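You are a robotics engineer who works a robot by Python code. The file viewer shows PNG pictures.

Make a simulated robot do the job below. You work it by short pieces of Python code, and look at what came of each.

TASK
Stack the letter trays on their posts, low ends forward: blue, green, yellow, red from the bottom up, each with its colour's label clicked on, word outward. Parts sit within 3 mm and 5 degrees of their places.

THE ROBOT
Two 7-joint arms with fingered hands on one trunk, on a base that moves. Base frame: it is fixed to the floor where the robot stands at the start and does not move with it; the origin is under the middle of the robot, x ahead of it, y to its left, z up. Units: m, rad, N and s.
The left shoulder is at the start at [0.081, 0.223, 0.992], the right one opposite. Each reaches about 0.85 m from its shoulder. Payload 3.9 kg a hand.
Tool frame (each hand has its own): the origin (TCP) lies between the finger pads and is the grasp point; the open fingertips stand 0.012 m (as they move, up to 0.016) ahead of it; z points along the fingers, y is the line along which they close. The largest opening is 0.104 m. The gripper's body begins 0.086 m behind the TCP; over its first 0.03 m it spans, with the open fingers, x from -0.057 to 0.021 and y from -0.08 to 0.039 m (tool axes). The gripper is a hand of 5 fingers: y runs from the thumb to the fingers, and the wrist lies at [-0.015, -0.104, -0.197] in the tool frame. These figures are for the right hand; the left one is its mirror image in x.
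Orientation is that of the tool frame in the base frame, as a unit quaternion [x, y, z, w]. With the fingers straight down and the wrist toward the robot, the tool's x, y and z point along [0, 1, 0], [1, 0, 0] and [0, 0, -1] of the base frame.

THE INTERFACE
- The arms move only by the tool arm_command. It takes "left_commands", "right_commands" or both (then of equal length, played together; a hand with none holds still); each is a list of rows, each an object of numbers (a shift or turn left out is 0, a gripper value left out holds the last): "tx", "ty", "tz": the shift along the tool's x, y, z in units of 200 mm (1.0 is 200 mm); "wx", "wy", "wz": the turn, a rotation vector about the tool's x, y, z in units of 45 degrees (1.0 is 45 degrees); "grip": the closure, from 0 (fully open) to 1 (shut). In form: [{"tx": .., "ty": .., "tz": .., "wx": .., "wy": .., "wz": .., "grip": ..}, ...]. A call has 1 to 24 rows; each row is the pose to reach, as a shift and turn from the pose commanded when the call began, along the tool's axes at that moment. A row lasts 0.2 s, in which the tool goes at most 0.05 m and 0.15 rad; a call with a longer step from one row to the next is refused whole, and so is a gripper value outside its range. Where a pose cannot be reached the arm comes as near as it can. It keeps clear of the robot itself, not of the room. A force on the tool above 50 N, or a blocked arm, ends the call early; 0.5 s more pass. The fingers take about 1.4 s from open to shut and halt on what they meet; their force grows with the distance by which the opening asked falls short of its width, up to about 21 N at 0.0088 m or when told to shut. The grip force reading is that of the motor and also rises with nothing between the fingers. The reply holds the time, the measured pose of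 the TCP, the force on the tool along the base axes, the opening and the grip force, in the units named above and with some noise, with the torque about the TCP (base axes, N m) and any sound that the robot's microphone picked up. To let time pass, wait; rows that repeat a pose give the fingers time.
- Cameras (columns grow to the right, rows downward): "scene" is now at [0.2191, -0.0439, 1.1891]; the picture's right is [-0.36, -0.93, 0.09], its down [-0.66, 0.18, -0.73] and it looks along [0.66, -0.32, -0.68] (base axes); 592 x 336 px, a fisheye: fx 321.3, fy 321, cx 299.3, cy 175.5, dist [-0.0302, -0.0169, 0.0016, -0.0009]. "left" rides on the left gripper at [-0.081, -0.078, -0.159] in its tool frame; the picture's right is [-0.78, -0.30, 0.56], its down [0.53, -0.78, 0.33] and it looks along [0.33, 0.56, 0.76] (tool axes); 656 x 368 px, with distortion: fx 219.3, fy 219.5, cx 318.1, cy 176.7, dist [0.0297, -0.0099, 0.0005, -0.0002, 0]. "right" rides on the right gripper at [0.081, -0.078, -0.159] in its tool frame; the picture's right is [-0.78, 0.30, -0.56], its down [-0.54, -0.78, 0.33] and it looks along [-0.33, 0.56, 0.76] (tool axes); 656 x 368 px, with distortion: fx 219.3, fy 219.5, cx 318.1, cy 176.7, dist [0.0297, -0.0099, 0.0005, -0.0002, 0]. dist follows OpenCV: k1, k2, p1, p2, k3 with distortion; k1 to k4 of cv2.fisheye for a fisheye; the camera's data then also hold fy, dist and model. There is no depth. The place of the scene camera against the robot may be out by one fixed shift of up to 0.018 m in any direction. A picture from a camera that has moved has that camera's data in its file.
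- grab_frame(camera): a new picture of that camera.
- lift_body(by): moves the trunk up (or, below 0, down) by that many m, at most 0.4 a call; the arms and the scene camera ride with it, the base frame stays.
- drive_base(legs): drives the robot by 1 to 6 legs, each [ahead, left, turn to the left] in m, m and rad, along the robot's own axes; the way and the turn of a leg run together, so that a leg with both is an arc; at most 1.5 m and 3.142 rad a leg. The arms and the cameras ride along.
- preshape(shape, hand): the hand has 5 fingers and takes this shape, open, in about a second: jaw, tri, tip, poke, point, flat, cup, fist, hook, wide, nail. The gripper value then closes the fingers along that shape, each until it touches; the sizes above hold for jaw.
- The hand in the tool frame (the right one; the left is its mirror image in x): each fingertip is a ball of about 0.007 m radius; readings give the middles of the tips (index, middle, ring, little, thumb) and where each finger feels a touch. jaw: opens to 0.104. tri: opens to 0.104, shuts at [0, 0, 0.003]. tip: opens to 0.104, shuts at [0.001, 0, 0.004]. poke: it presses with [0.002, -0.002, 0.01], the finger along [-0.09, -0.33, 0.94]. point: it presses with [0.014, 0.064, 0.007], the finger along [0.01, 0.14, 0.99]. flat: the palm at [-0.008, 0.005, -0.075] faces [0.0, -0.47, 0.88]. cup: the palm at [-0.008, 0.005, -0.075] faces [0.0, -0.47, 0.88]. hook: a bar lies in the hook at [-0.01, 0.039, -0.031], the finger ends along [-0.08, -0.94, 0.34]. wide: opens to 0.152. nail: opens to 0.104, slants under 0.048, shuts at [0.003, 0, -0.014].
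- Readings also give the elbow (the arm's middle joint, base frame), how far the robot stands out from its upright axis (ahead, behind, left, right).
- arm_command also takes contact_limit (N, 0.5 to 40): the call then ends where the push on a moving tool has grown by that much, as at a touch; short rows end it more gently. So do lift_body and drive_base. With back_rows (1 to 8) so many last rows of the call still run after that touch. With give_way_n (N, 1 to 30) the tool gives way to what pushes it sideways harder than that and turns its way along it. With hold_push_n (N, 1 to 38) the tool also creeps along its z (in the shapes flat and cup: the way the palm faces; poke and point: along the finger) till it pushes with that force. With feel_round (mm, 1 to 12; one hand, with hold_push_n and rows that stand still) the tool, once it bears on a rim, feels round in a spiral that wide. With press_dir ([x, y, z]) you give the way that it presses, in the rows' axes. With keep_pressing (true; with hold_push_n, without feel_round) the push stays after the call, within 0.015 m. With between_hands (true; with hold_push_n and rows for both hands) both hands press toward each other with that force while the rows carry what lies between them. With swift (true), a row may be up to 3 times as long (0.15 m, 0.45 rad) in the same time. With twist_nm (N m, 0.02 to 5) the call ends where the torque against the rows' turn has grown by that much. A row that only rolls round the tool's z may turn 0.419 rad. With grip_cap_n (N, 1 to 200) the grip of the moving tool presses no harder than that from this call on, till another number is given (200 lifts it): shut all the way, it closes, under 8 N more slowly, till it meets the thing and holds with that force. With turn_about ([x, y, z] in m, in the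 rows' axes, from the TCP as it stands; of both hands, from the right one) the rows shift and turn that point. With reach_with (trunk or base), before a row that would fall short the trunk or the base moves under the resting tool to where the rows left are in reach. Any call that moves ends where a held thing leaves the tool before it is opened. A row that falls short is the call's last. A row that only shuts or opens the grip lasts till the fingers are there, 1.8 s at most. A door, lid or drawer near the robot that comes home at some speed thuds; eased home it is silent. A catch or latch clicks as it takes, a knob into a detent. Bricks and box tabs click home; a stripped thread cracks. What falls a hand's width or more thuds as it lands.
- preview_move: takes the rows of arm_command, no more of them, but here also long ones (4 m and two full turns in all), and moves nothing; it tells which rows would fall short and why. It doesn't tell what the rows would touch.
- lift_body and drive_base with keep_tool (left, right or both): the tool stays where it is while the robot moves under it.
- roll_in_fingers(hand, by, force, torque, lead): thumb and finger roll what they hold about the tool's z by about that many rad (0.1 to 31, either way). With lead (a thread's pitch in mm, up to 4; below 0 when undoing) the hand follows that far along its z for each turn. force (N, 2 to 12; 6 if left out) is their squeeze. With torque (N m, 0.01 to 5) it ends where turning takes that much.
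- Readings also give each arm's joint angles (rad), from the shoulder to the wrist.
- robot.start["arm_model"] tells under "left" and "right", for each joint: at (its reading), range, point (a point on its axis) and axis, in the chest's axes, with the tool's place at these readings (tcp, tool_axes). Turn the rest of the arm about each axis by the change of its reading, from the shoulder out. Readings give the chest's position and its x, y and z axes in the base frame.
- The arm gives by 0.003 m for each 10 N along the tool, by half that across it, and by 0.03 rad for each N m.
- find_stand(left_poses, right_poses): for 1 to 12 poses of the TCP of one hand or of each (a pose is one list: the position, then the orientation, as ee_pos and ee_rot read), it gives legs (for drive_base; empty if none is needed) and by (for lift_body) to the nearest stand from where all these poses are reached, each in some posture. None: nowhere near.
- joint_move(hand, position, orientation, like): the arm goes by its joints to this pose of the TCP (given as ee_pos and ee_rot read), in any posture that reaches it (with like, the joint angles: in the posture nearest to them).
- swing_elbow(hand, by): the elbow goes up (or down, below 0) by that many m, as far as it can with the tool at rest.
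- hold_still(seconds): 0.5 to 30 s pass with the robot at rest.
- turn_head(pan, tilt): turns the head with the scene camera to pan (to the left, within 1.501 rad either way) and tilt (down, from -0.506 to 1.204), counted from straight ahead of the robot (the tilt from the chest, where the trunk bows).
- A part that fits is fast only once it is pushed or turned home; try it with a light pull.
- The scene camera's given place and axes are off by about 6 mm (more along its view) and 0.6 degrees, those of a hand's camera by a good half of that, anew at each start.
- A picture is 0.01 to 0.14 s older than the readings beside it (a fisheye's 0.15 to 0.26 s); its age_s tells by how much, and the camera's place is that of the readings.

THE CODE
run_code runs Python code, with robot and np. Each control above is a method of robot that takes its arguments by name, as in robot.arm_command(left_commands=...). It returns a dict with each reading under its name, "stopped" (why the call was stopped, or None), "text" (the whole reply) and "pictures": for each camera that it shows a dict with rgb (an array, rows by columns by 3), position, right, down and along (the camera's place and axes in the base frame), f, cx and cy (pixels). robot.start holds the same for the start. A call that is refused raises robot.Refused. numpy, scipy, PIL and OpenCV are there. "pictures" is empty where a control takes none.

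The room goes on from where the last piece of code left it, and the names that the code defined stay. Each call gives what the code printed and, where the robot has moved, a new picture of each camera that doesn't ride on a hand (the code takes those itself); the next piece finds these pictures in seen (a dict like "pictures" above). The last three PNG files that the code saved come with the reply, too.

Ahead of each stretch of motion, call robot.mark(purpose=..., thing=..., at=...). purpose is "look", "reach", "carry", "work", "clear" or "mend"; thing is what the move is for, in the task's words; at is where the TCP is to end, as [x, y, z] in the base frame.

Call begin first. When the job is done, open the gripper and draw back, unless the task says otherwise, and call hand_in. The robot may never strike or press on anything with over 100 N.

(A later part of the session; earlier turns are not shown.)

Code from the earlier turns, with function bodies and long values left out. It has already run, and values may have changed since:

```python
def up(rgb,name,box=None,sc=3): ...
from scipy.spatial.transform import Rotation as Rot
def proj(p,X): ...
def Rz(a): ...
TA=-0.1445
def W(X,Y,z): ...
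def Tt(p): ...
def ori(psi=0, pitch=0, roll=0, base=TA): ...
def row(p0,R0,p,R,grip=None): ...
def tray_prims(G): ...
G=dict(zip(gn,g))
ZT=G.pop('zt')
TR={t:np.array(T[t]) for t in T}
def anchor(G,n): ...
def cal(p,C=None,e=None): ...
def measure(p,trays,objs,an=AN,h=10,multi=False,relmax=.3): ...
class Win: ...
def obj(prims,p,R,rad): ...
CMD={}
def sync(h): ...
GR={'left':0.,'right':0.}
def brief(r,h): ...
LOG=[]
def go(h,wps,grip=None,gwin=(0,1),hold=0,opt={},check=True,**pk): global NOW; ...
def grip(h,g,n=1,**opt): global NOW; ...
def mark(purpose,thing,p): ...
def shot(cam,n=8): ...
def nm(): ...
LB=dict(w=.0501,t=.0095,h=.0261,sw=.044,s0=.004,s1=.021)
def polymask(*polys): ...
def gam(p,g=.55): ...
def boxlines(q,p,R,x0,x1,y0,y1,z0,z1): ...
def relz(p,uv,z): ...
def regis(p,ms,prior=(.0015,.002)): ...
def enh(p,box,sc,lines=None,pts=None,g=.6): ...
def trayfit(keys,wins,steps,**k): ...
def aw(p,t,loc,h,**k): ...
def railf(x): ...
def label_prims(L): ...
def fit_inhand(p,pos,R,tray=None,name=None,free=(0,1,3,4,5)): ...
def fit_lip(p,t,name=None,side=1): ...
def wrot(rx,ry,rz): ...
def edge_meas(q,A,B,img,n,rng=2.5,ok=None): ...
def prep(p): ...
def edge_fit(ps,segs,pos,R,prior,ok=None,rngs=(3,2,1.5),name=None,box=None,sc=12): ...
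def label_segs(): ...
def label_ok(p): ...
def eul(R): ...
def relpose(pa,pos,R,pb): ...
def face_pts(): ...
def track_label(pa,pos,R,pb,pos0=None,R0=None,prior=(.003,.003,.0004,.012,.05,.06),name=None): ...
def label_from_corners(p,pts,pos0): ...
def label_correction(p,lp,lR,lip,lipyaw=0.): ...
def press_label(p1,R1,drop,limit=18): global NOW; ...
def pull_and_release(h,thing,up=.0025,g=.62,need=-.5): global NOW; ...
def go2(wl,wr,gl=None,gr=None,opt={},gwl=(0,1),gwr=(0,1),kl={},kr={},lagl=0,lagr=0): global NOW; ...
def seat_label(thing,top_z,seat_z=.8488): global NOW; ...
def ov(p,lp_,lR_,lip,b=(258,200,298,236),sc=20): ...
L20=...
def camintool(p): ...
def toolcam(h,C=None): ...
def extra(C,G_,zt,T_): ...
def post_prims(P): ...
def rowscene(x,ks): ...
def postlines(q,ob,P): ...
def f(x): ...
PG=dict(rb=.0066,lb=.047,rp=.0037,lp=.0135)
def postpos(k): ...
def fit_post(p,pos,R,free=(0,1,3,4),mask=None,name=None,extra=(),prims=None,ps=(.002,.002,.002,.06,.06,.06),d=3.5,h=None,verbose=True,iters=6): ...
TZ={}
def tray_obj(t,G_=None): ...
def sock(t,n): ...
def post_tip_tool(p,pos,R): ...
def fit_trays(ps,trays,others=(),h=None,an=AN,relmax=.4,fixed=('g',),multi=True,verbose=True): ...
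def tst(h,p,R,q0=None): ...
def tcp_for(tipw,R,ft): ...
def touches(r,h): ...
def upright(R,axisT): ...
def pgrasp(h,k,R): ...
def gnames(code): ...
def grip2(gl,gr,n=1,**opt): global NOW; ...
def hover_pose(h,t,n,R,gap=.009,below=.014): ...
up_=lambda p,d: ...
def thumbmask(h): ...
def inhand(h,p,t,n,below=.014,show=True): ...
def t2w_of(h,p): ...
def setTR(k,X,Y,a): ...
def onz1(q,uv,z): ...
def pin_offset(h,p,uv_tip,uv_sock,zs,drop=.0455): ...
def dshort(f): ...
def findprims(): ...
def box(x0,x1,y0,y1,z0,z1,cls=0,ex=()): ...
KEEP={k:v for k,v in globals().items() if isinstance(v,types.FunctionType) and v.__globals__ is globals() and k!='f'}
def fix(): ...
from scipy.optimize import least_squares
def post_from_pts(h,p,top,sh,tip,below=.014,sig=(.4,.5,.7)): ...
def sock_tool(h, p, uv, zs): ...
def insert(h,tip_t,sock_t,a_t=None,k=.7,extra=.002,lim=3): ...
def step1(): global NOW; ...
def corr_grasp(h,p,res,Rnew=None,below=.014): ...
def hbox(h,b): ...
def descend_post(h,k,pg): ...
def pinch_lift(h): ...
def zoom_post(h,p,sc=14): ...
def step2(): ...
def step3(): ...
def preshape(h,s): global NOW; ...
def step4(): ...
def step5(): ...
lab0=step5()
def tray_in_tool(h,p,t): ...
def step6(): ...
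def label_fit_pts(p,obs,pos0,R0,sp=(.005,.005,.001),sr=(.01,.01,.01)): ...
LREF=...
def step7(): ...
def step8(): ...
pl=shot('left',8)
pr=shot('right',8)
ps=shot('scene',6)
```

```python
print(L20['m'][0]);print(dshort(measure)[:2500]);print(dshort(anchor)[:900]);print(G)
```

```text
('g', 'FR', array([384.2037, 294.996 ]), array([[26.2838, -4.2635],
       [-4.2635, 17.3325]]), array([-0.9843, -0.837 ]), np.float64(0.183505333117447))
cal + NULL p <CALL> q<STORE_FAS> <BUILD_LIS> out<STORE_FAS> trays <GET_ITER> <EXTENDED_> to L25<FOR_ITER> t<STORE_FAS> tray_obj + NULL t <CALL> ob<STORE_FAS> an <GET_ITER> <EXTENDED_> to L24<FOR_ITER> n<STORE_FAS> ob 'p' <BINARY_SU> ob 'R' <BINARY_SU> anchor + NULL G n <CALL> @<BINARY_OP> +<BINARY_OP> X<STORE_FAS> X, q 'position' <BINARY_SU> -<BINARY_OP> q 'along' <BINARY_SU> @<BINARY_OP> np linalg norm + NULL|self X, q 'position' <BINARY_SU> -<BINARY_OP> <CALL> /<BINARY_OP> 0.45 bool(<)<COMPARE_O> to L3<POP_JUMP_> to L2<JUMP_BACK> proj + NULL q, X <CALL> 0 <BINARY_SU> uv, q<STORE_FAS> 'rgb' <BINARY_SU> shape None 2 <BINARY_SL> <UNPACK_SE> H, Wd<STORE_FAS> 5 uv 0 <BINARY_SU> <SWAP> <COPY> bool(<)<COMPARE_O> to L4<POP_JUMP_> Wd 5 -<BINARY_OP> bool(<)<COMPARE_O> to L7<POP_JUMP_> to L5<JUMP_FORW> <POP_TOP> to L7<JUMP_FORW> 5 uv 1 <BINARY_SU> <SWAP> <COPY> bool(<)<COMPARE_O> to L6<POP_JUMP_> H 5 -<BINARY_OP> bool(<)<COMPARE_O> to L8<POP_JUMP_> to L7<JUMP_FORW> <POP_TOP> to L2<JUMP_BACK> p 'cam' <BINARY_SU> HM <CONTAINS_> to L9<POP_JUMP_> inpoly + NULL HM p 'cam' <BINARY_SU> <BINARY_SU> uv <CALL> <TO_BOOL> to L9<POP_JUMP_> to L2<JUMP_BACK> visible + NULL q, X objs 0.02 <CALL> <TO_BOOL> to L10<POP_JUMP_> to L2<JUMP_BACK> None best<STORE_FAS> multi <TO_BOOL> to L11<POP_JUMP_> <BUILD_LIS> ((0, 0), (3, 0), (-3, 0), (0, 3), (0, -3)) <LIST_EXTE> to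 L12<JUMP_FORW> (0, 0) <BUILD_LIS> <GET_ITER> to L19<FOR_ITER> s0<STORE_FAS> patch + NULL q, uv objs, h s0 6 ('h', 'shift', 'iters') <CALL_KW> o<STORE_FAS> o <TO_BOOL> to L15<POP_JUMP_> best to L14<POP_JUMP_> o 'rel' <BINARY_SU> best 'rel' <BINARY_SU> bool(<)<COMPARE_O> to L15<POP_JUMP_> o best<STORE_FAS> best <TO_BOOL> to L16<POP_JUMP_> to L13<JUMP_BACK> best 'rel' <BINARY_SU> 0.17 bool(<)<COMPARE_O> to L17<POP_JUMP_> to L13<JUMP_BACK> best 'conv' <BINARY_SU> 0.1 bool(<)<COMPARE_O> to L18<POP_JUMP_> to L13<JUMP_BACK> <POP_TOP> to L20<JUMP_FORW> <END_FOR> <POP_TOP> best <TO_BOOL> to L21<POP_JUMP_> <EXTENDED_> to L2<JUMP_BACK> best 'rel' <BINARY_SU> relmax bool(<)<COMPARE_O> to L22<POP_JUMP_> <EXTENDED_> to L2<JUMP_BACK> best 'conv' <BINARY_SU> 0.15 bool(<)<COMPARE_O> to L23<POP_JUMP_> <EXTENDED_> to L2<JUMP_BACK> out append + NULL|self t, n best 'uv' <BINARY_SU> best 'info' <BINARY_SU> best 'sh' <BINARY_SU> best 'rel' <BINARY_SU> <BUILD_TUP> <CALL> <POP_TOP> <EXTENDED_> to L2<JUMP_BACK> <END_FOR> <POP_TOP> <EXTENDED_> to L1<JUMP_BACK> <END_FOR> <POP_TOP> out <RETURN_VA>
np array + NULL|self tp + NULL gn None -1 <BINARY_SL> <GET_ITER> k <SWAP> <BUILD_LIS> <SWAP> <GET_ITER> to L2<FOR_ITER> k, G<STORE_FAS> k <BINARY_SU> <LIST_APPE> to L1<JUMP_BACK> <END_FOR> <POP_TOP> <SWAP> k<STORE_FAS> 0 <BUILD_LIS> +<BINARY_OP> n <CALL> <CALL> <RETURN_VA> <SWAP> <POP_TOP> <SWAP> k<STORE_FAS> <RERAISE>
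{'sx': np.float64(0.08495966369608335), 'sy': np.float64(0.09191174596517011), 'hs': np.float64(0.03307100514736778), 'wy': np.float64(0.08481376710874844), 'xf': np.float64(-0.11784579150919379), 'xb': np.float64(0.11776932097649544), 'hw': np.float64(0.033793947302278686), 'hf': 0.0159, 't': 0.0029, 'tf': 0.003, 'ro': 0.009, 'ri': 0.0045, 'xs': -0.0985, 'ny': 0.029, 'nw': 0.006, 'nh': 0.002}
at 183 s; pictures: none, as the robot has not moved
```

```python
T6={}
def tray_obj(t,G_=None):
    if t in T6: return dict(R=T6[t][1],p=T6[t][0],prims=tray_prims(G_ or G),rad=.16)
    return dict(R=Rz(TR[t][2]),p=np.array([TR[t][0],TR[t][1],TZ.get(t,ZT)]),prims=tray_prims(G_ or G),rad=.16)
def pose_str(p,R): return 'pos %s rpy %s'%((Tt(p)*1000).round(1),Rot.from_matrix(Rz(-TA)@R).as_euler('xyz',degrees=True).round(2))
ANS=['BL','BR','FL','FR','blt','brt','flb','frb']
def fit6(ps,t,fixed=(),man=None,rounds=2,others=(),prior=(.01,.1),pe=(.0008,.0015),an=ANS,auto=True,relmax=.4,verbose=True):
    ob=tray_obj(t);p0,R0=ob['p'].copy(),ob['R'].copy();x=np.zeros(6+6*len(ps))
    for p in ps: p.pop('e',None)
    def solve(ms,x):
        def rs(x):
            P=p0+x[:3];R=Rot.from_rotvec(x[3:6]).as_matrix()@R0;e=[]
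            for j,p in enumerate(ps):
                ee=x[6+6*j:12+6*j];q=cal(p,e=ee)
                for (tt,n,uv,info) in ms[j]:
                    a=anchor(G,n) if isinstance(n,str) else np.array(n)
                    if tt==t: X=P+R@a
                    else: o=OB[tt];X=o['p']+o['R']@a
                    C=np.linalg.inv(info)+np.eye(2)*.25**2
                    e+=list(np.linalg.solve(np.linalg.cholesky(C),np.array(proj(q,X)).reshape(2)-uv))
                e+=list(ee[:3]/pe[0])+list(ee[3:]/pe[1])
            return e+list(x[:3]/prior[0])+list(x[3:6]/prior[1])
        s=least_squares(rs,x,loss='soft_l1',x_scale=.001);x=s.x
        T6[t]=(p0+x[:3],Rot.from_rotvec(x[3:6]).as_matrix()@R0)
        for j,p in enumerate(ps): p['e']=x[6+6*j:12+6*j]
        return s
    OB={k:tray_obj(k) for k in fixed}
    M=[[(k[0] if isinstance(k,tuple) and isinstance(k[0],str) and len(k)==2 else t,k[1] if isinstance(k,tuple) and isinstance(k[0],str) and len(k)==2 else k,np.array(v,float),np.eye(2)/.5**2) for k,v in (m or {}).items()] for m in (man or [None]*len(ps))]
    ms=M
    if man: s=solve(M,x);x=s.x
    for it in range(rounds if auto else 0):
        objs=[tray_obj(k) for k in [t,*fixed]]+list(others);ms=[]
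        for j,p in enumerate(ps):
            m=[a[:4] for a in measure(p,[t,*fixed],objs,an=an,h={'scene':10,'left':16,'right':16}[p['cam']],multi=True,relmax=relmax)]
            have={(a[0],a[1]) for a in m};ms.append(m+[a for a in M[j] if (a[0],a[1]) not in have])
        s=solve(ms,x);x=s.x
    sd=np.sqrt(np.diag(np.linalg.inv(s.jac.T@s.jac)))[:6]
    if verbose:
        print(t,pose_str(*T6[t]),'sd',(sd[:3]*1000).round(1),np.degrees(sd[3:]).round(2),'rms %.2f'%np.sqrt(np.mean(s.fun**2)))
        for j,p in enumerate(ps): print(' ',p['cam'],[a[0]+':'+str(a[1]) for a in ms[j]],(p['e']*1000).round(1))
    return T6[t]
def tray_lines(p,t):
    q=cal(p);ob=tray_obj(t);g=G;L=[]
    w=lambda P:np.array(proj(q,np.array(P)@ob['R'].T+ob['p']))
    seg=lambda a,b:np.linspace(a,b,8)
    for s in(1,-1):
        y=s*g['wy'];pts=[(g['xf'],y,0),(g['xf'],y,g['hf']),(g['xs'],y,g['hw']),(g['xb'],y,g['hw']),(g['xb'],y,0),(g['xf'],y,0)]
        L+= [w(seg(a,b)) for a,b in zip(pts,pts[1:])]
        for sx in(1,-1):
            th=np.linspace(0,2*np.pi,20)
            for z in(g['hs'],0): L.append(w(np.c_[sx*g['sx']+.009*np.cos(th),s*g['sy']+.009*np.sin(th),z+0*th]))
    for x_,z in((g['xf'],g['hf']),(g['xf'],0),(g['xb'],g['hw']),(g['xb'],0)): L.append(w(seg((x_,g['wy'],z),(x_,-g['wy'],z))))
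    return L
KEEP.update(tray_obj=tray_obj,fit6=fit6,tray_lines=tray_lines,pose_str=pose_str,T6=T6,ANS=ANS)
ob_=tray_obj('g3');T6['G']=(ob_['p']+W(0,.008,.014),ob_['R'])
fit6([pl,ps],'G',fixed=('r2','b5'),man=[{'FL':(517.3,292.8),'FR':(350.3,70.3),(G['xf'],G['wy'],G['hf']):(579.3,243.8),(G['xf'],-G['wy'],G['hf']):(391.3,60.8)},{'FL':(121.3,137.3),'BL':(101.3,202.7),'brt':(36.5,219.3),'blt':(95,217.5)}])
for n_ in ['flb','frb',(G['xb'],G['wy'],0),(G['xb'],-G['wy'],0)]:
    print(n_,Tt(T6['G'][0]+T6['G'][1]@(anchor(G,n_) if isinstance(n_,str) else np.array(n_)))*1000)
enh(pl,(180,40,600,368),3,lines=tray_lines(pl,'G')).save(nm())
```

```text
G pos [625.3 113.7 831. ] rpy [   0.02    1.41 -179.67] sd [0.9 0.8 0.7] [0.34 0.3  0.13] rms 1.14
  left ['G:FR', 'G:frb', 'G:FL', 'G:(np.float64(-0.11784579150919379), np.float64(0.08481376710874844), 0.0159)', 'G:(np.float64(-0.11784579150919379), np.float64(-0.08481376710874844), 0.0159)'] [ 0.1 -0.6 -0.2  0.3  0.4  0.4]
  scene ['G:BL', 'G:BR', 'G:FL', 'G:blt', 'r2:BL', 'r2:BR', 'r2:FL', 'r2:FR', 'r2:blt', 'r2:brt', 'r2:flb', 'r2:frb', 'b5:BL', 'b5:BR', 'b5:FL', 'b5:brt', 'b5:flb', 'b5:frb', 'G:brt'] [ 0.  -0.2  0.2  0.  -0.4 -1. ]
flb [743.6108  29.5147 833.9085]
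frb [742.6401 199.1394 833.8441]
(np.float64(0.11776932097649544), np.float64(0.08481376710874844), 0) [508.0713  28.1646 828.0934]
(np.float64(0.11776932097649544), np.float64(-0.08481376710874844), 0) [507.1007 197.7893 828.0289]
at 183 s; pictures: v107.png
```

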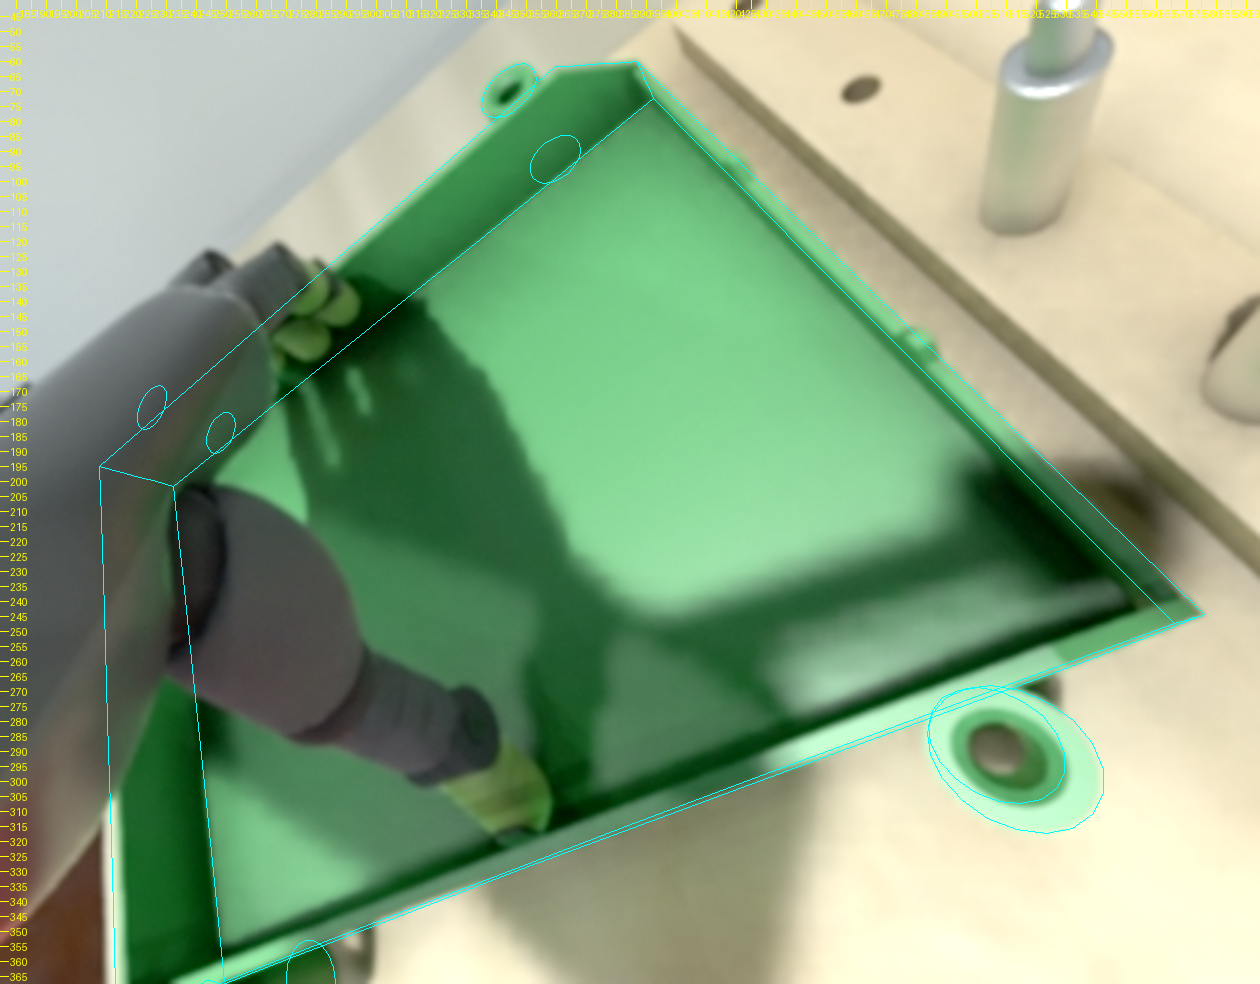

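```python
GT0=tray_in_tool('left',pl,'G');print(GT0[0]*1000,Rot.from_matrix(GT0[1]).as_euler('xyz',degrees=True))
def step9():
    pcl,Rcl=CMD['left'];pc,Rc=CMD['right']
    mark('carry','green tray and green label',np.r_[pcl[:2],.95])
    r=go2([(np.r_[pcl[:2],.95],Rcl)],[(W(.78,-.455,.94),ori(0)),(W(.70,-.52,.985),ori(8)),(W(.49,-.535,.985),ori(20))],kl=dict(step=.01))
    print(r['left_fingertips'])
step9()
pl=shot('left',8);pr=shot('right',8);ps=shot('scene',6)
def reinit(t,h,p,GT):
    t2w,M=t2w_of(h,p);T6[t]=(t2w(GT[0]),M@GT[1])
KEEP['reinit']=reinit
reinit('G','left',pl,GT0)
fit6([pl,ps],'G',fixed=('r2','b5'))
GT1=tray_in_tool('left',pl,'G');print(GT1[0]*1000,Rot.from_matrix(GT1[1]).as_euler('xyz',degrees=True))
enh(pl,(180,40,600,368),2,lines=tray_lines(pl,'G')).save(nm())
```

```text
[-2.932   7.2657 11.7317] [179.9667  -1.6103  -0.2809]
left t 186.8 T [622.8 103.5 950.9] rot [ 0.2  0.3 90. ] F [-0.3  0.6 -3. ] M [-0.03  0.02  0.  ] w 0.1489 gf 0.1 elb [0.35 0.16 1.16] stop None
   > left_touch: [[-0.0058, 0.0904, -0.0109], [0.0108, 0.0895, -0.0181], [0.0269, 0.0895, -0.017], -, [-0.0057, -0.074, -0.0013]]
   > right_touch: [[0.009, 0.0038, 0.0036], [-0.0103, 0.0044, 0.0042], -, -, [0.0004, -0.0044, 0.003]]
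   > left joints allow a turn about the tool's z of: [3.665, -1.222]
   > right joints allow a turn about the tool's z of: [2.618, -3.491]
right t 186.8 T [ 488.  -535.2  987.4] rot [-0.3  0.3 20.4] F [0.3 0.  0.4] M [-0.01 -0.02 -0.03] w 0.0036 gf 20.7 elb [ 0.22 -0.82  1.11] stop None
   > left_touch: [[-0.0058, 0.0904, -0.0109], [0.0108, 0.0895, -0.0181], [0.0269, 0.0895, -0.017], -, [-0.0057, -0.074, -0.0013]]
   > right_touch: [[0.009, 0.0038, 0.0036], [-0.0103, 0.0044, 0.0042], -, -, [0.0004, -0.0044, 0.003]]
   > left joints allow a turn about the tool's z of: [3.665, -1.222]
   > right joints allow a turn about the tool's z of: [2.618, -3.491]
[[-0.0056, 0.0828, -0.0151], [0.0107, 0.0823, -0.0133], [0.0286, 0.0839, -0.0169], [0.0461, 0.0768, -0.0362], [-0.0021, -0.0648, -0.0031]]
G pos [625.3 111.5 937.9] rpy [  1.27  -0.12 179.64] sd [0.7 0.6 0.6] [0.24 0.22 0.12] rms 1.25
  left ['G:FR', 'G:flb', 'G:frb'] [-0.1 -0.2  0.3  0.4 -0.   0.4]
  scene ['G:BL', 'G:BR', 'G:FL', 'G:FR', 'G:blt', 'G:brt', 'G:flb', 'r2:BL', 'r2:BR', 'r2:FL', 'r2:FR', 'r2:blt', 'r2:brt', 'r2:flb', 'r2:frb', 'b5:BR', 'b5:FL', 'b5:brt', 'b5:flb', 'b5:frb'] [ 0.1 -0.2  0.3  0.  -0.5 -1. ]
[-2.1397  7.1531 13.1778] [-178.6668   -0.0474    0.4631]
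at 187 s; pictures: scene, v108.png
```

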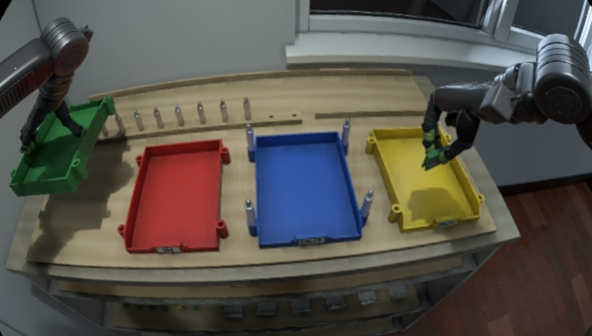

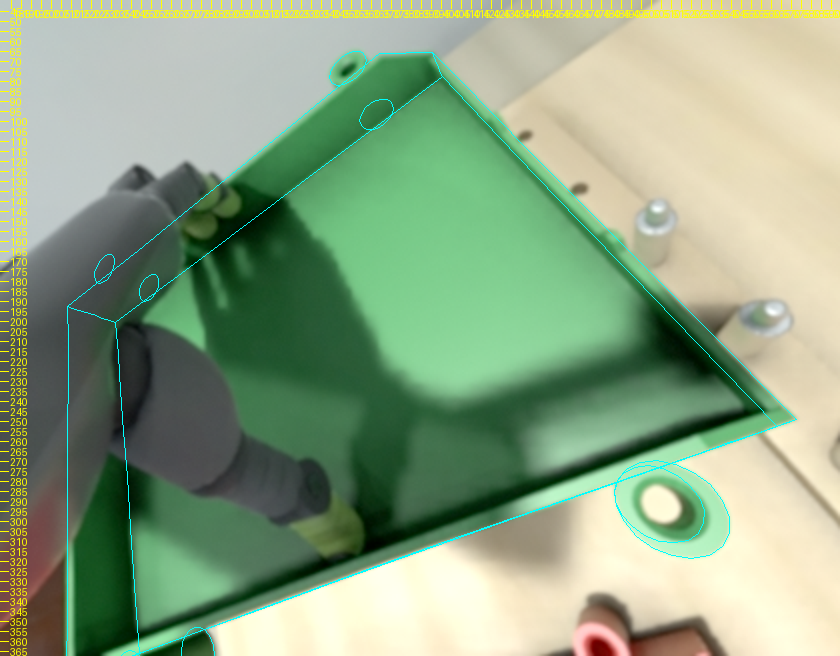

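```python
def flow(pa,pb,pts,h=12):
    import cv2
    A=cv2.cvtColor(pa['f32'].astype(np.float32),cv2.COLOR_RGB2GRAY) if 'f32' in pa else None
    g=lambda p:np.clip((p['f32'][...,1]-.5*p['f32'][...,0]-.5*p['f32'][...,2]),0,None).astype(np.float32)
    A,B=g(pa),g(pb);out=[]
    for u,v in pts:
        u,v=int(u),int(v);a=A[v-h:v+h,u-h:u+h];b=B[v-h:v+h,u-h:u+h]
        Wm=np.eye(2,3,dtype=np.float32)
        try: cc,Wm=cv2.findTransformECC(a,b,Wm,cv2.MOTION_TRANSLATION);out.append((round(float(Wm[0,2]),2),round(float(Wm[1,2]),2)))
        except Exception as e: out.append(None)
    return out
r=robot.hold_still(seconds=1.0);NOW=r;print(r['clock'],r['left_wrist_force'],r.get('left_mean force'),r['left_touch'],r['left_fingertips'])
plb=shot('left',8)
print(flow(pl,plb,[(354,74),(396,70),(516,294),(570,248)],h=16))
```

```text
187.8 [-0.7, 0.4, -2.1] [0.21, 0.02, -2.77] [[-0.0064, 0.0898, -0.0109], [0.0098, 0.0898, -0.0172], [0.0265, 0.0901, -0.017], None, [-0.0058, -0.0756, -0.0025]] [[-0.0056, 0.0828, -0.0151], [0.0107, 0.0823, -0.0133], [0.0286, 0.0839, -0.0169], [0.0461, 0.0768, -0.0362], [-0.0021, -0.0648, -0.0031]]
[(0.67, 0.65), (0.46, 0.78), (0.54, 0.16), (0.42, 0.35)]
at 188 s; pictures: scene
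```

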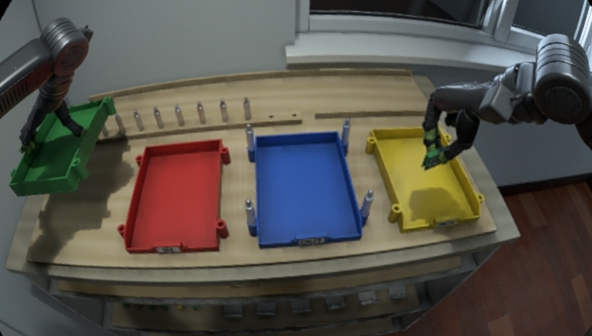

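```python
def rows_go(h,poses,grip=None,**opt):
    global NOW
    p0,R0=CMD[h];rows=[row(p0,R0,p,R) for p,R in poses]
    if grip is not None:
        for r_,g_ in zip(rows,np.broadcast_to(grip,len(rows))): r_['grip']=float(g_)
        GR[h]=float(np.broadcast_to(grip,len(rows))[-1])
    r=getattr(robot,'arm_command')(**{h+'_commands':rows},**opt);NOW=r;LOG.append(r)
    if r['stopped'] is None: CMD[h]=(poses[-1][0].copy(),poses[-1][1].copy())
    else: sync(h)
    brief(r,h);return r
KEEP['rows_go']=rows_go
print(row(*CMD['left'],up_(CMD['left'][0],-.02),CMD['left'][1]))
def step10():
    pcl,Rcl=CMD['left']
    mark('mend','green tray creeping in the hand: set down and grip deeper',np.r_[pcl[:2],.8225])
    zs=[.925,.888,.856,.838,.831,.826,.8225]
    r=rows_go('left',[(np.r_[pcl[:2],z],Rcl) for z in zs]);print(r['left_fingertips'])
step10()
pl=shot('left',8);ps=shot('scene',6)
T6['G']=(W(.6253,.1115,ZT),Rz(TA+np.pi))
fit6([pl,ps],'G',fixed=('r2','b5'))
GT2=tray_in_tool('left',pl,'G');print(GT2[0]*1000,Rot.from_matrix(GT2[1]).as_euler('xyz',degrees=True))
enh(pl,(180,40,600,368),2,lines=tray_lines(pl,'G')).save(nm())
```

```text
{'tx': 0.0, 'ty': 0.0, 'tz': 0.10000000000000009, 'wx': 0.0, 'wy': 0.0, 'wz': 0.0}
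left t 189.6 T [621.8 104.4 827.1] rot [ 1.2 -1.  90.2] F [-1.6  0.3  5.5] M [0.73 0.   0.07] w 0.1477 gf 0.2 elb [0.37 0.15 1.11] stop None
   > left_touch: [[-0.0065, 0.0905, -0.0098], [0.0103, 0.0904, -0.0161], [0.0277, 0.0906, -0.0174], -, [-0.0058, -0.0733, -0.0019]]
   > right_touch: [[0.007, 0.0039, 0.0046], [-0.0101, 0.0042, 0.0041], -, -, [-0.0009, -0.0047, 0.0025]]
   > left joints allow a turn about the tool's z of: [3.665, -1.396]
[[-0.0061, 0.0825, -0.0144], [0.0107, 0.0823, -0.0133], [0.0286, 0.0839, -0.0169], [0.0461, 0.0768, -0.0362], [-0.0021, -0.0648, -0.0031]]
G pos [624.9 112.5 813.5] rpy [  0.21   0.09 179.55] sd [0.9 1.  1.1] [0.3  0.26 0.18] rms 1.60
  left ['G:FR', 'G:frb'] [-0.1 -0.5 -0.3  0.4  0.  -0.1]
  scene ['G:BL', 'G:BR', 'G:FR', 'G:blt', 'G:brt', 'G:flb', 'r2:BL', 'r2:BR', 'r2:FL', 'r2:FR', 'r2:blt', 'r2:brt', 'r2:flb', 'r2:frb', 'b5:BR', 'b5:FL', 'b5:blt', 'b5:brt', 'b5:flb', 'b5:frb'] [ 0.  -0.2  0.3  0.  -0.2 -1.3]
[-2.6208  7.518  13.8742] [-178.3916   -0.2065    0.5974]
at 190 s; pictures: scene, v109.png
```

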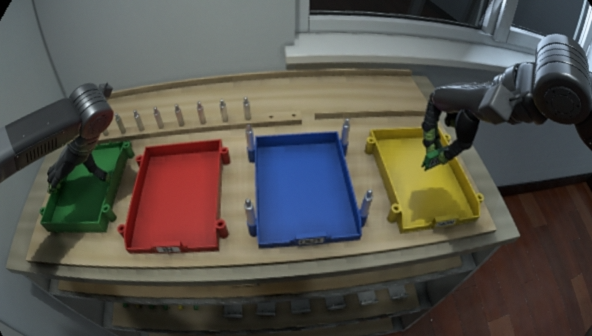

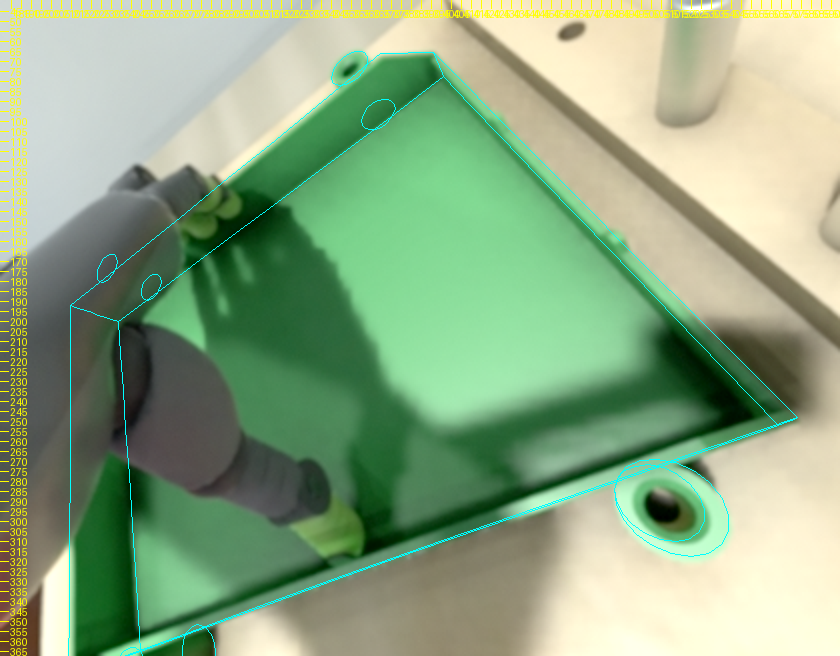

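```python
def step11():
    pcl,Rcl=CMD['left'];R1=ori(90.3,-2.5)
    pa=np.r_[pcl[:2],.8255]+Rcl@np.array([0,.004,0]);pb=np.r_[pa[:2],.8222]
    r=rows_go('left',[(pa,Rcl),(pa,Rcl),(pb,R1),(pb,R1),(pb,R1),(pb,R1),(pb,R1),(pb,R1)],grip=[.17,.17,.17,.17,.1,.03,0,0]);print(r['left_fingertips'])
step11()
pl=shot('left',8);ps=shot('scene',6)
T6['G']=(W(.6253,.115,ZT),Rz(TA+np.pi))
fit6([pl,ps],'G',fixed=('r2','b5'),an=ANS)
GT3=tray_in_tool('left',pl,'G');print(GT3[0]*1000,Rot.from_matrix(GT3[1]).as_euler('xyz',degrees=True))
enh(pl,(180,40,600,368),2,lines=tray_lines(pl,'G')).save(nm())
```

```text
left t 192.4 T [621.6 108.3 825.5] rot [-1.7  1.7 90.2] F [ 0.8  0.1 -2.2] M [-0.02  0.01 -0.01] w 0.1491 gf 0.1 elb [0.36 0.16 1.11] stop None
   > left_mean force: [-0.15, -0.16, -2.07]
   > left_touch: [[-0.0086, 0.087, -0.0158], [0.01, 0.088, -0.0263], [0.0243, 0.0885, -0.02], -, [-0.0004, -0.0769, -0.005]]
   > right_mean force: [-0.05, 0.18, -0.32]
   > right_touch: [[0.0074, 0.0035, 0.0037], [-0.011, 0.0038, 0.0042], -, -, [-0.0009, -0.0051, 0.0034]]
   > left joints allow a turn about the tool's z of: [3.491, -1.396]
[[-0.006, 0.0805, -0.0137], [0.0104, 0.076, -0.0104], [0.0287, 0.0832, -0.017], [0.0446, 0.0762, -0.0367], [0.0044, -0.0669, -0.005]]
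G pos [622.5 114.5 817.3] rpy [ -0.59  -0.03 176.2 ] sd [0.7 0.6 0.7] [0.26 0.21 0.1 ] rms 1.02
  left ['G:FL', 'G:FR', 'G:frb'] [ 0.4 -0.3 -0.1  0.1  0.2 -0. ]
  scene ['G:BL', 'G:BR', 'G:FL', 'G:blt', 'G:brt', 'G:flb', 'r2:BL', 'r2:BR', 'r2:FL', 'r2:FR', 'r2:blt', 'r2:brt', 'r2:flb', 'r2:frb', 'b5:BR', 'b5:FL', 'b5:brt', 'b5:flb', 'b5:frb'] [ 0.  -0.2  0.2 -0.  -0.5 -0.8]
[-0.4004  6.076   6.6297] [177.2183   0.173    3.9285]
at 192 s; pictures: scene, v110.png
```

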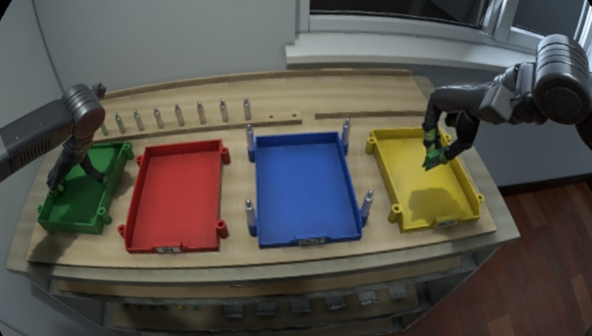

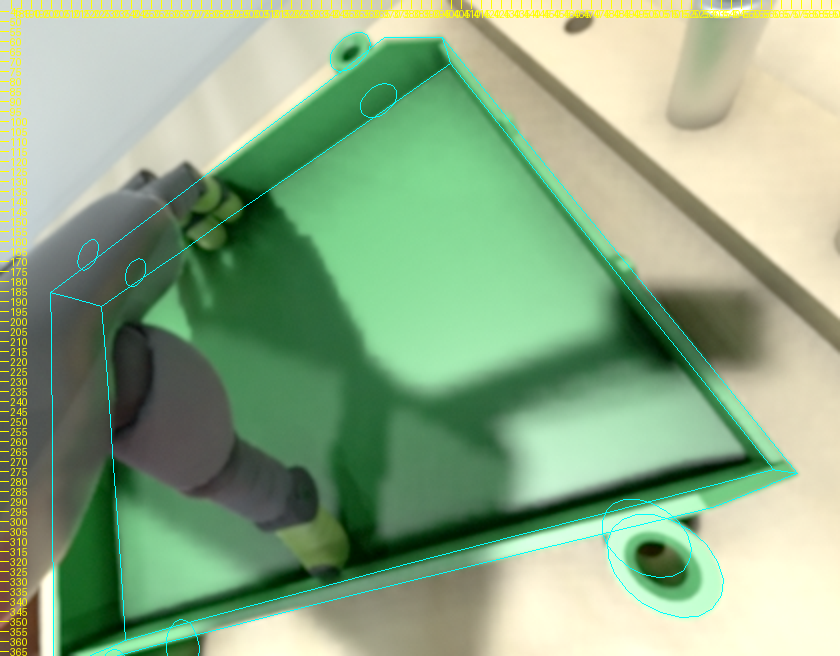

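```python
def tcp_from_tray(P,R,GT):
    Rt=R@GT[1].T;return P-Rt@GT[0],Rt
KEEP['tcp_from_tray']=tcp_from_tray
def step12():
    h='left';pc,Rc=CMD[h]
    ob=tray_obj('b5');P1=np.r_[ob['p'][:2],.920];yaw1=TR['b5'][2]
    P0=pc+Rc@GT3[0];R0=Rc@GT3[1];e0=Rot.from_matrix(R0).as_euler('xyz');yaw0=e0[2]
    while yaw0<yaw1: yaw0+=2*np.pi
    inc=np.array([0,.04,.09,.13]+[.148]*18+[.11,.05]);fr=np.cumsum(inc)/inc.sum();print(np.degrees(yaw0-yaw1))
    i=np.arange(1,25);sm=lambda x:(lambda y:y*y*(3-2*y))(np.clip(x,0,1))
    T0,T1=Tt(P0),Tt(P1)
    X=T0[0]+(T1[0]-T0[0])*sm((i-1)/9);Y=T0[1]+(T1[1]-T0[1])*sm((i-3)/21)
    Z=T0[2]+(.937-T0[2])*sm((i+.6)/9.6)+(T1[2]-.937)*sm((i-20)/4)
    poses=[]
    for k in range(24):
        R=Rot.from_euler('xyz',[e0[0]*(1-fr[k]),e0[1]*(1-fr[k]),yaw0+(yaw1-yaw0)*fr[k]]).as_matrix()
        poses.append(tcp_from_tray(W(X[k],Y[k],Z[k]),R,GT3))
    prev=(pc,Rc)
    st=[]
    for p_,R_ in poses: st.append((np.linalg.norm(p_-prev[0]),Rot.from_matrix(prev[1].T@R_).magnitude()));prev=(p_,R_)
    print(np.max(st,0),np.round(Z,3))
    pv_=robot.preview_move(left_commands=[row(pc,Rc,*x) for x in poses]);print(pv_['text'][:200])
    if 'every row is in reach' in pv_['text'] and np.max(st,0)[1]<.15:
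        mark('carry','green tray onto the blue tray posts',poses[-1][0])
        r=rows_go(h,poses);print(r['left_fingertips'])
        return True
ok_=step12()
if ok_:
    pl=shot('left',8);pr=shot('right',8);ps=shot('scene',6)
    up(pl['rgb'],nm(),sc=2);up(pr['rgb'],nm(),sc=2)
```

```text
176.78619912460874
[0.0329 0.1481] [0.824 0.837 0.854 0.872 0.891 0.909 0.923 0.933 0.937 0.937 0.937 0.937 0.937 0.937 0.937 0.937 0.937 0.937 0.937 0.937 0.934 0.929 0.923 0.92 ]
every row is in reach
left fingertips at the last pose, as now bent (base frame): [[0.511, -0.511, 0.937], [0.527, -0.508, 0.933], [0.544, -0.516, 0.94], [0.562, -0.512, 0.959], [0.533, -0.365, 0.936]
left t 197.7 T [ 580.6 -353.   926.3] rot [  2.2   2.8 -86.6] F [-0.4 -0.4 -2.3] M [-0.01  0.01  0.01] w 0.148 gf 0.1 elb [0.44 0.   1.12] stop None
   > left_touch: [[-0.007, 0.0895, -0.0149], [0.0117, 0.0894, -0.0278], [0.0237, 0.0902, -0.0201], -, [-0.0063, -0.0741, -0.0027]]
   > right_touch: [[0.0084, 0.0042, 0.0041], [-0.0081, 0.0034, 0.0025], -, -, [-0.0002, -0.0063, 0.0027]]
   > left joints allow a turn about the tool's z of: [1.222, -2.967]
[[-0.0056, 0.0833, -0.0147], [0.0117, 0.079, -0.0099], [0.0275, 0.0829, -0.0164], [0.0463, 0.0773, -0.0367], [-0.0022, -0.0652, -0.0028]]
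at 198 s; pictures: scene, v111.png, v112.png
```

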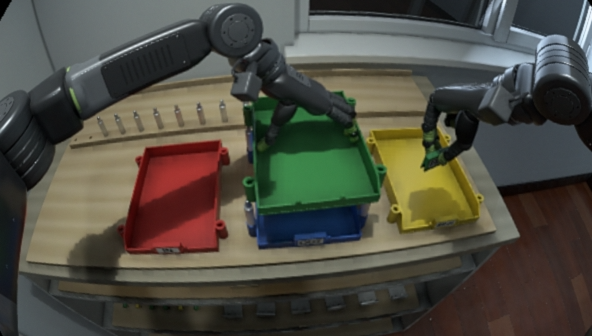

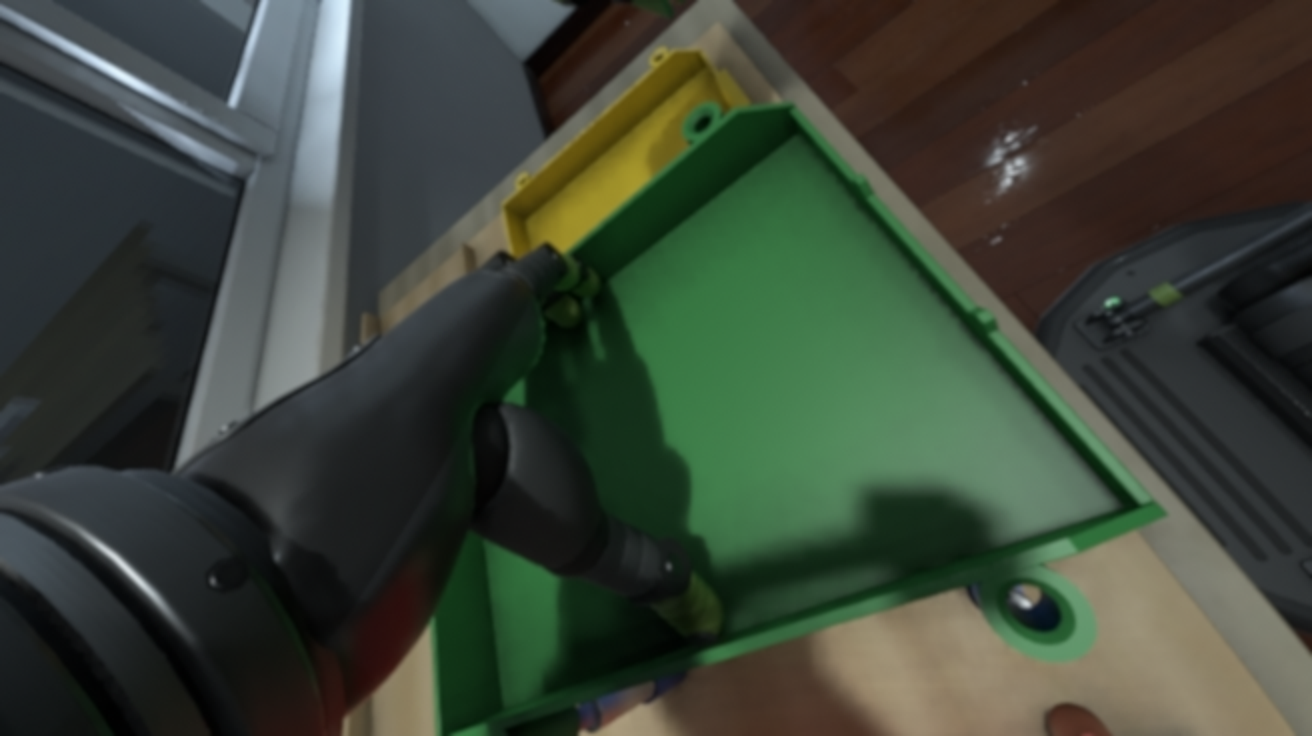

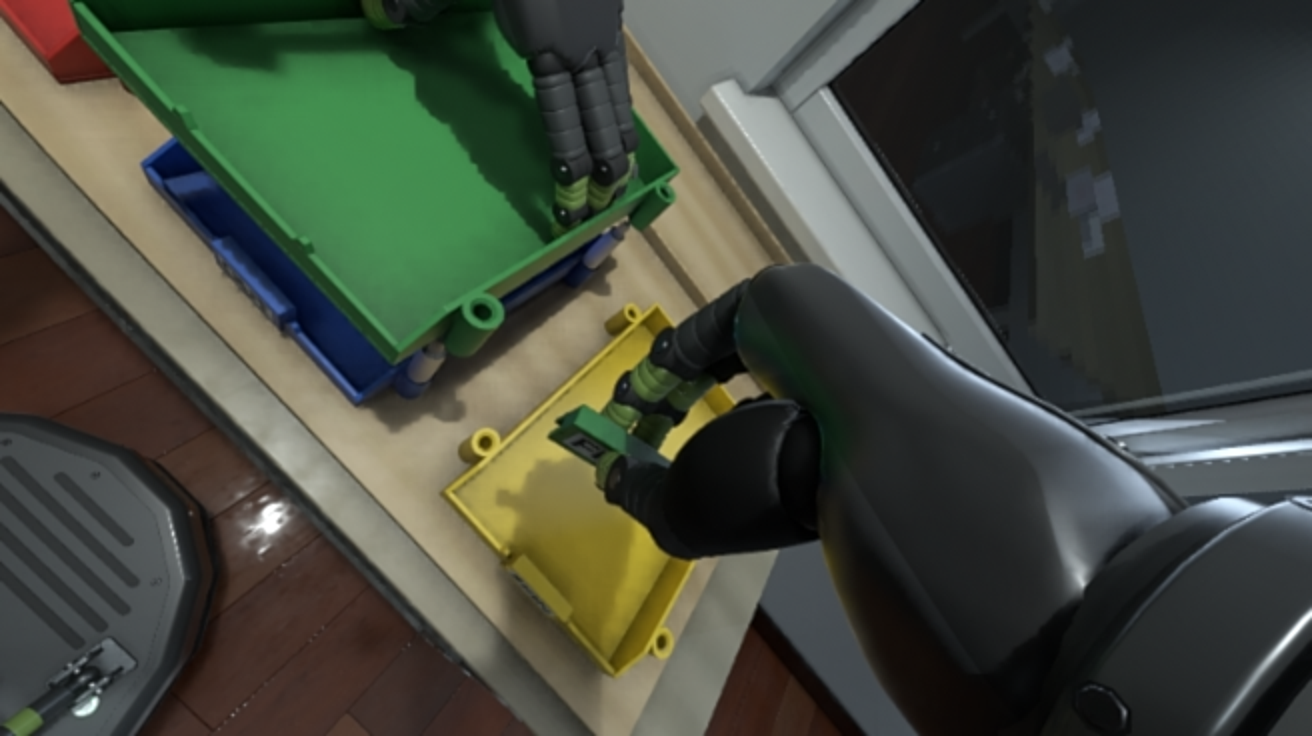

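```python
def posts_on(t): return [obj(post_prims(PG),sock(t,n)+np.array([0,0,.0455]),np.eye(3),.07) for n in('BL','BR','FL','FR')]
KEEP['posts_on']=posts_on
reinit('G','left',pl,GT3)
fit6([pl,pr,ps],'G',fixed=('r2','y2','b5'),others=posts_on('b5'),man=[{'FL':(518.5,306),'FR':(351,61),(G['xf'],G['wy'],G['hf']):(583,256.5)},{'FR':(241.3,155.5),'BR':(333,96.5)},{}])
def overlay(p,bx,sc,trays,posts=()):
    L=[]
    for t in trays: L+=tray_lines(p,t)
    for ob in posts: L+=postlines(cal(p),ob,PG)
    return enh(p,bx,sc,lines=L)
KEEP['overlay']=overlay
overlay(pr,(60,50,350,215),5,['G','b5'],posts_on('b5')).save(nm())
overlay(ps,(230,85,400,255),7,['G','b5'],posts_on('b5')).save(nm())
overlay(pl,(470,260,570,345),8,['G'],posts_on('b5')).save(nm())
```

```text
G pos [ 577.  -361.6  918.3] rpy [-0.61  1.64  1.4 ] sd [0.3 0.2 0.4] [0.16 0.15 0.08] rms 1.43
  left ['G:FR', 'G:frb', 'y2:BR', 'y2:FR', 'y2:brt', 'G:FL', 'G:(np.float64(-0.11784579150919379), np.float64(0.08481376710874844), 0.0159)'] [-0.3 -0.4 -0.1  2.5 -0.3  1. ]
  right ['G:BR', 'G:FR', 'G:brt', 'G:flb', 'G:frb', 'r2:frb', 'y2:FL', 'y2:FR', 'y2:flb', 'y2:frb', 'b5:BR', 'b5:FR', 'b5:flb', 'b5:frb'] [ 0.1 -0.3 -1.4  0.7 -0.5  1. ]
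  scene ['G:BL', 'G:BR', 'G:FL', 'G:FR', 'G:brt', 'G:flb', 'G:frb', 'r2:BL', 'r2:BR', 'r2:FL', 'r2:FR', 'r2:blt', 'r2:brt', 'r2:frb', 'y2:BL', 'y2:BR', 'y2:FL', 'y2:FR', 'y2:blt', 'y2:flb', 'y2:frb', 'b5:BL', 'b5:FL', 'b5:FR', 'b5:flb', 'b5:frb'] [-0.   0.1  0.3  0.  -0.1 -0.1]
at 198 s; pictures: v113.png, v114.png, v115.png
```

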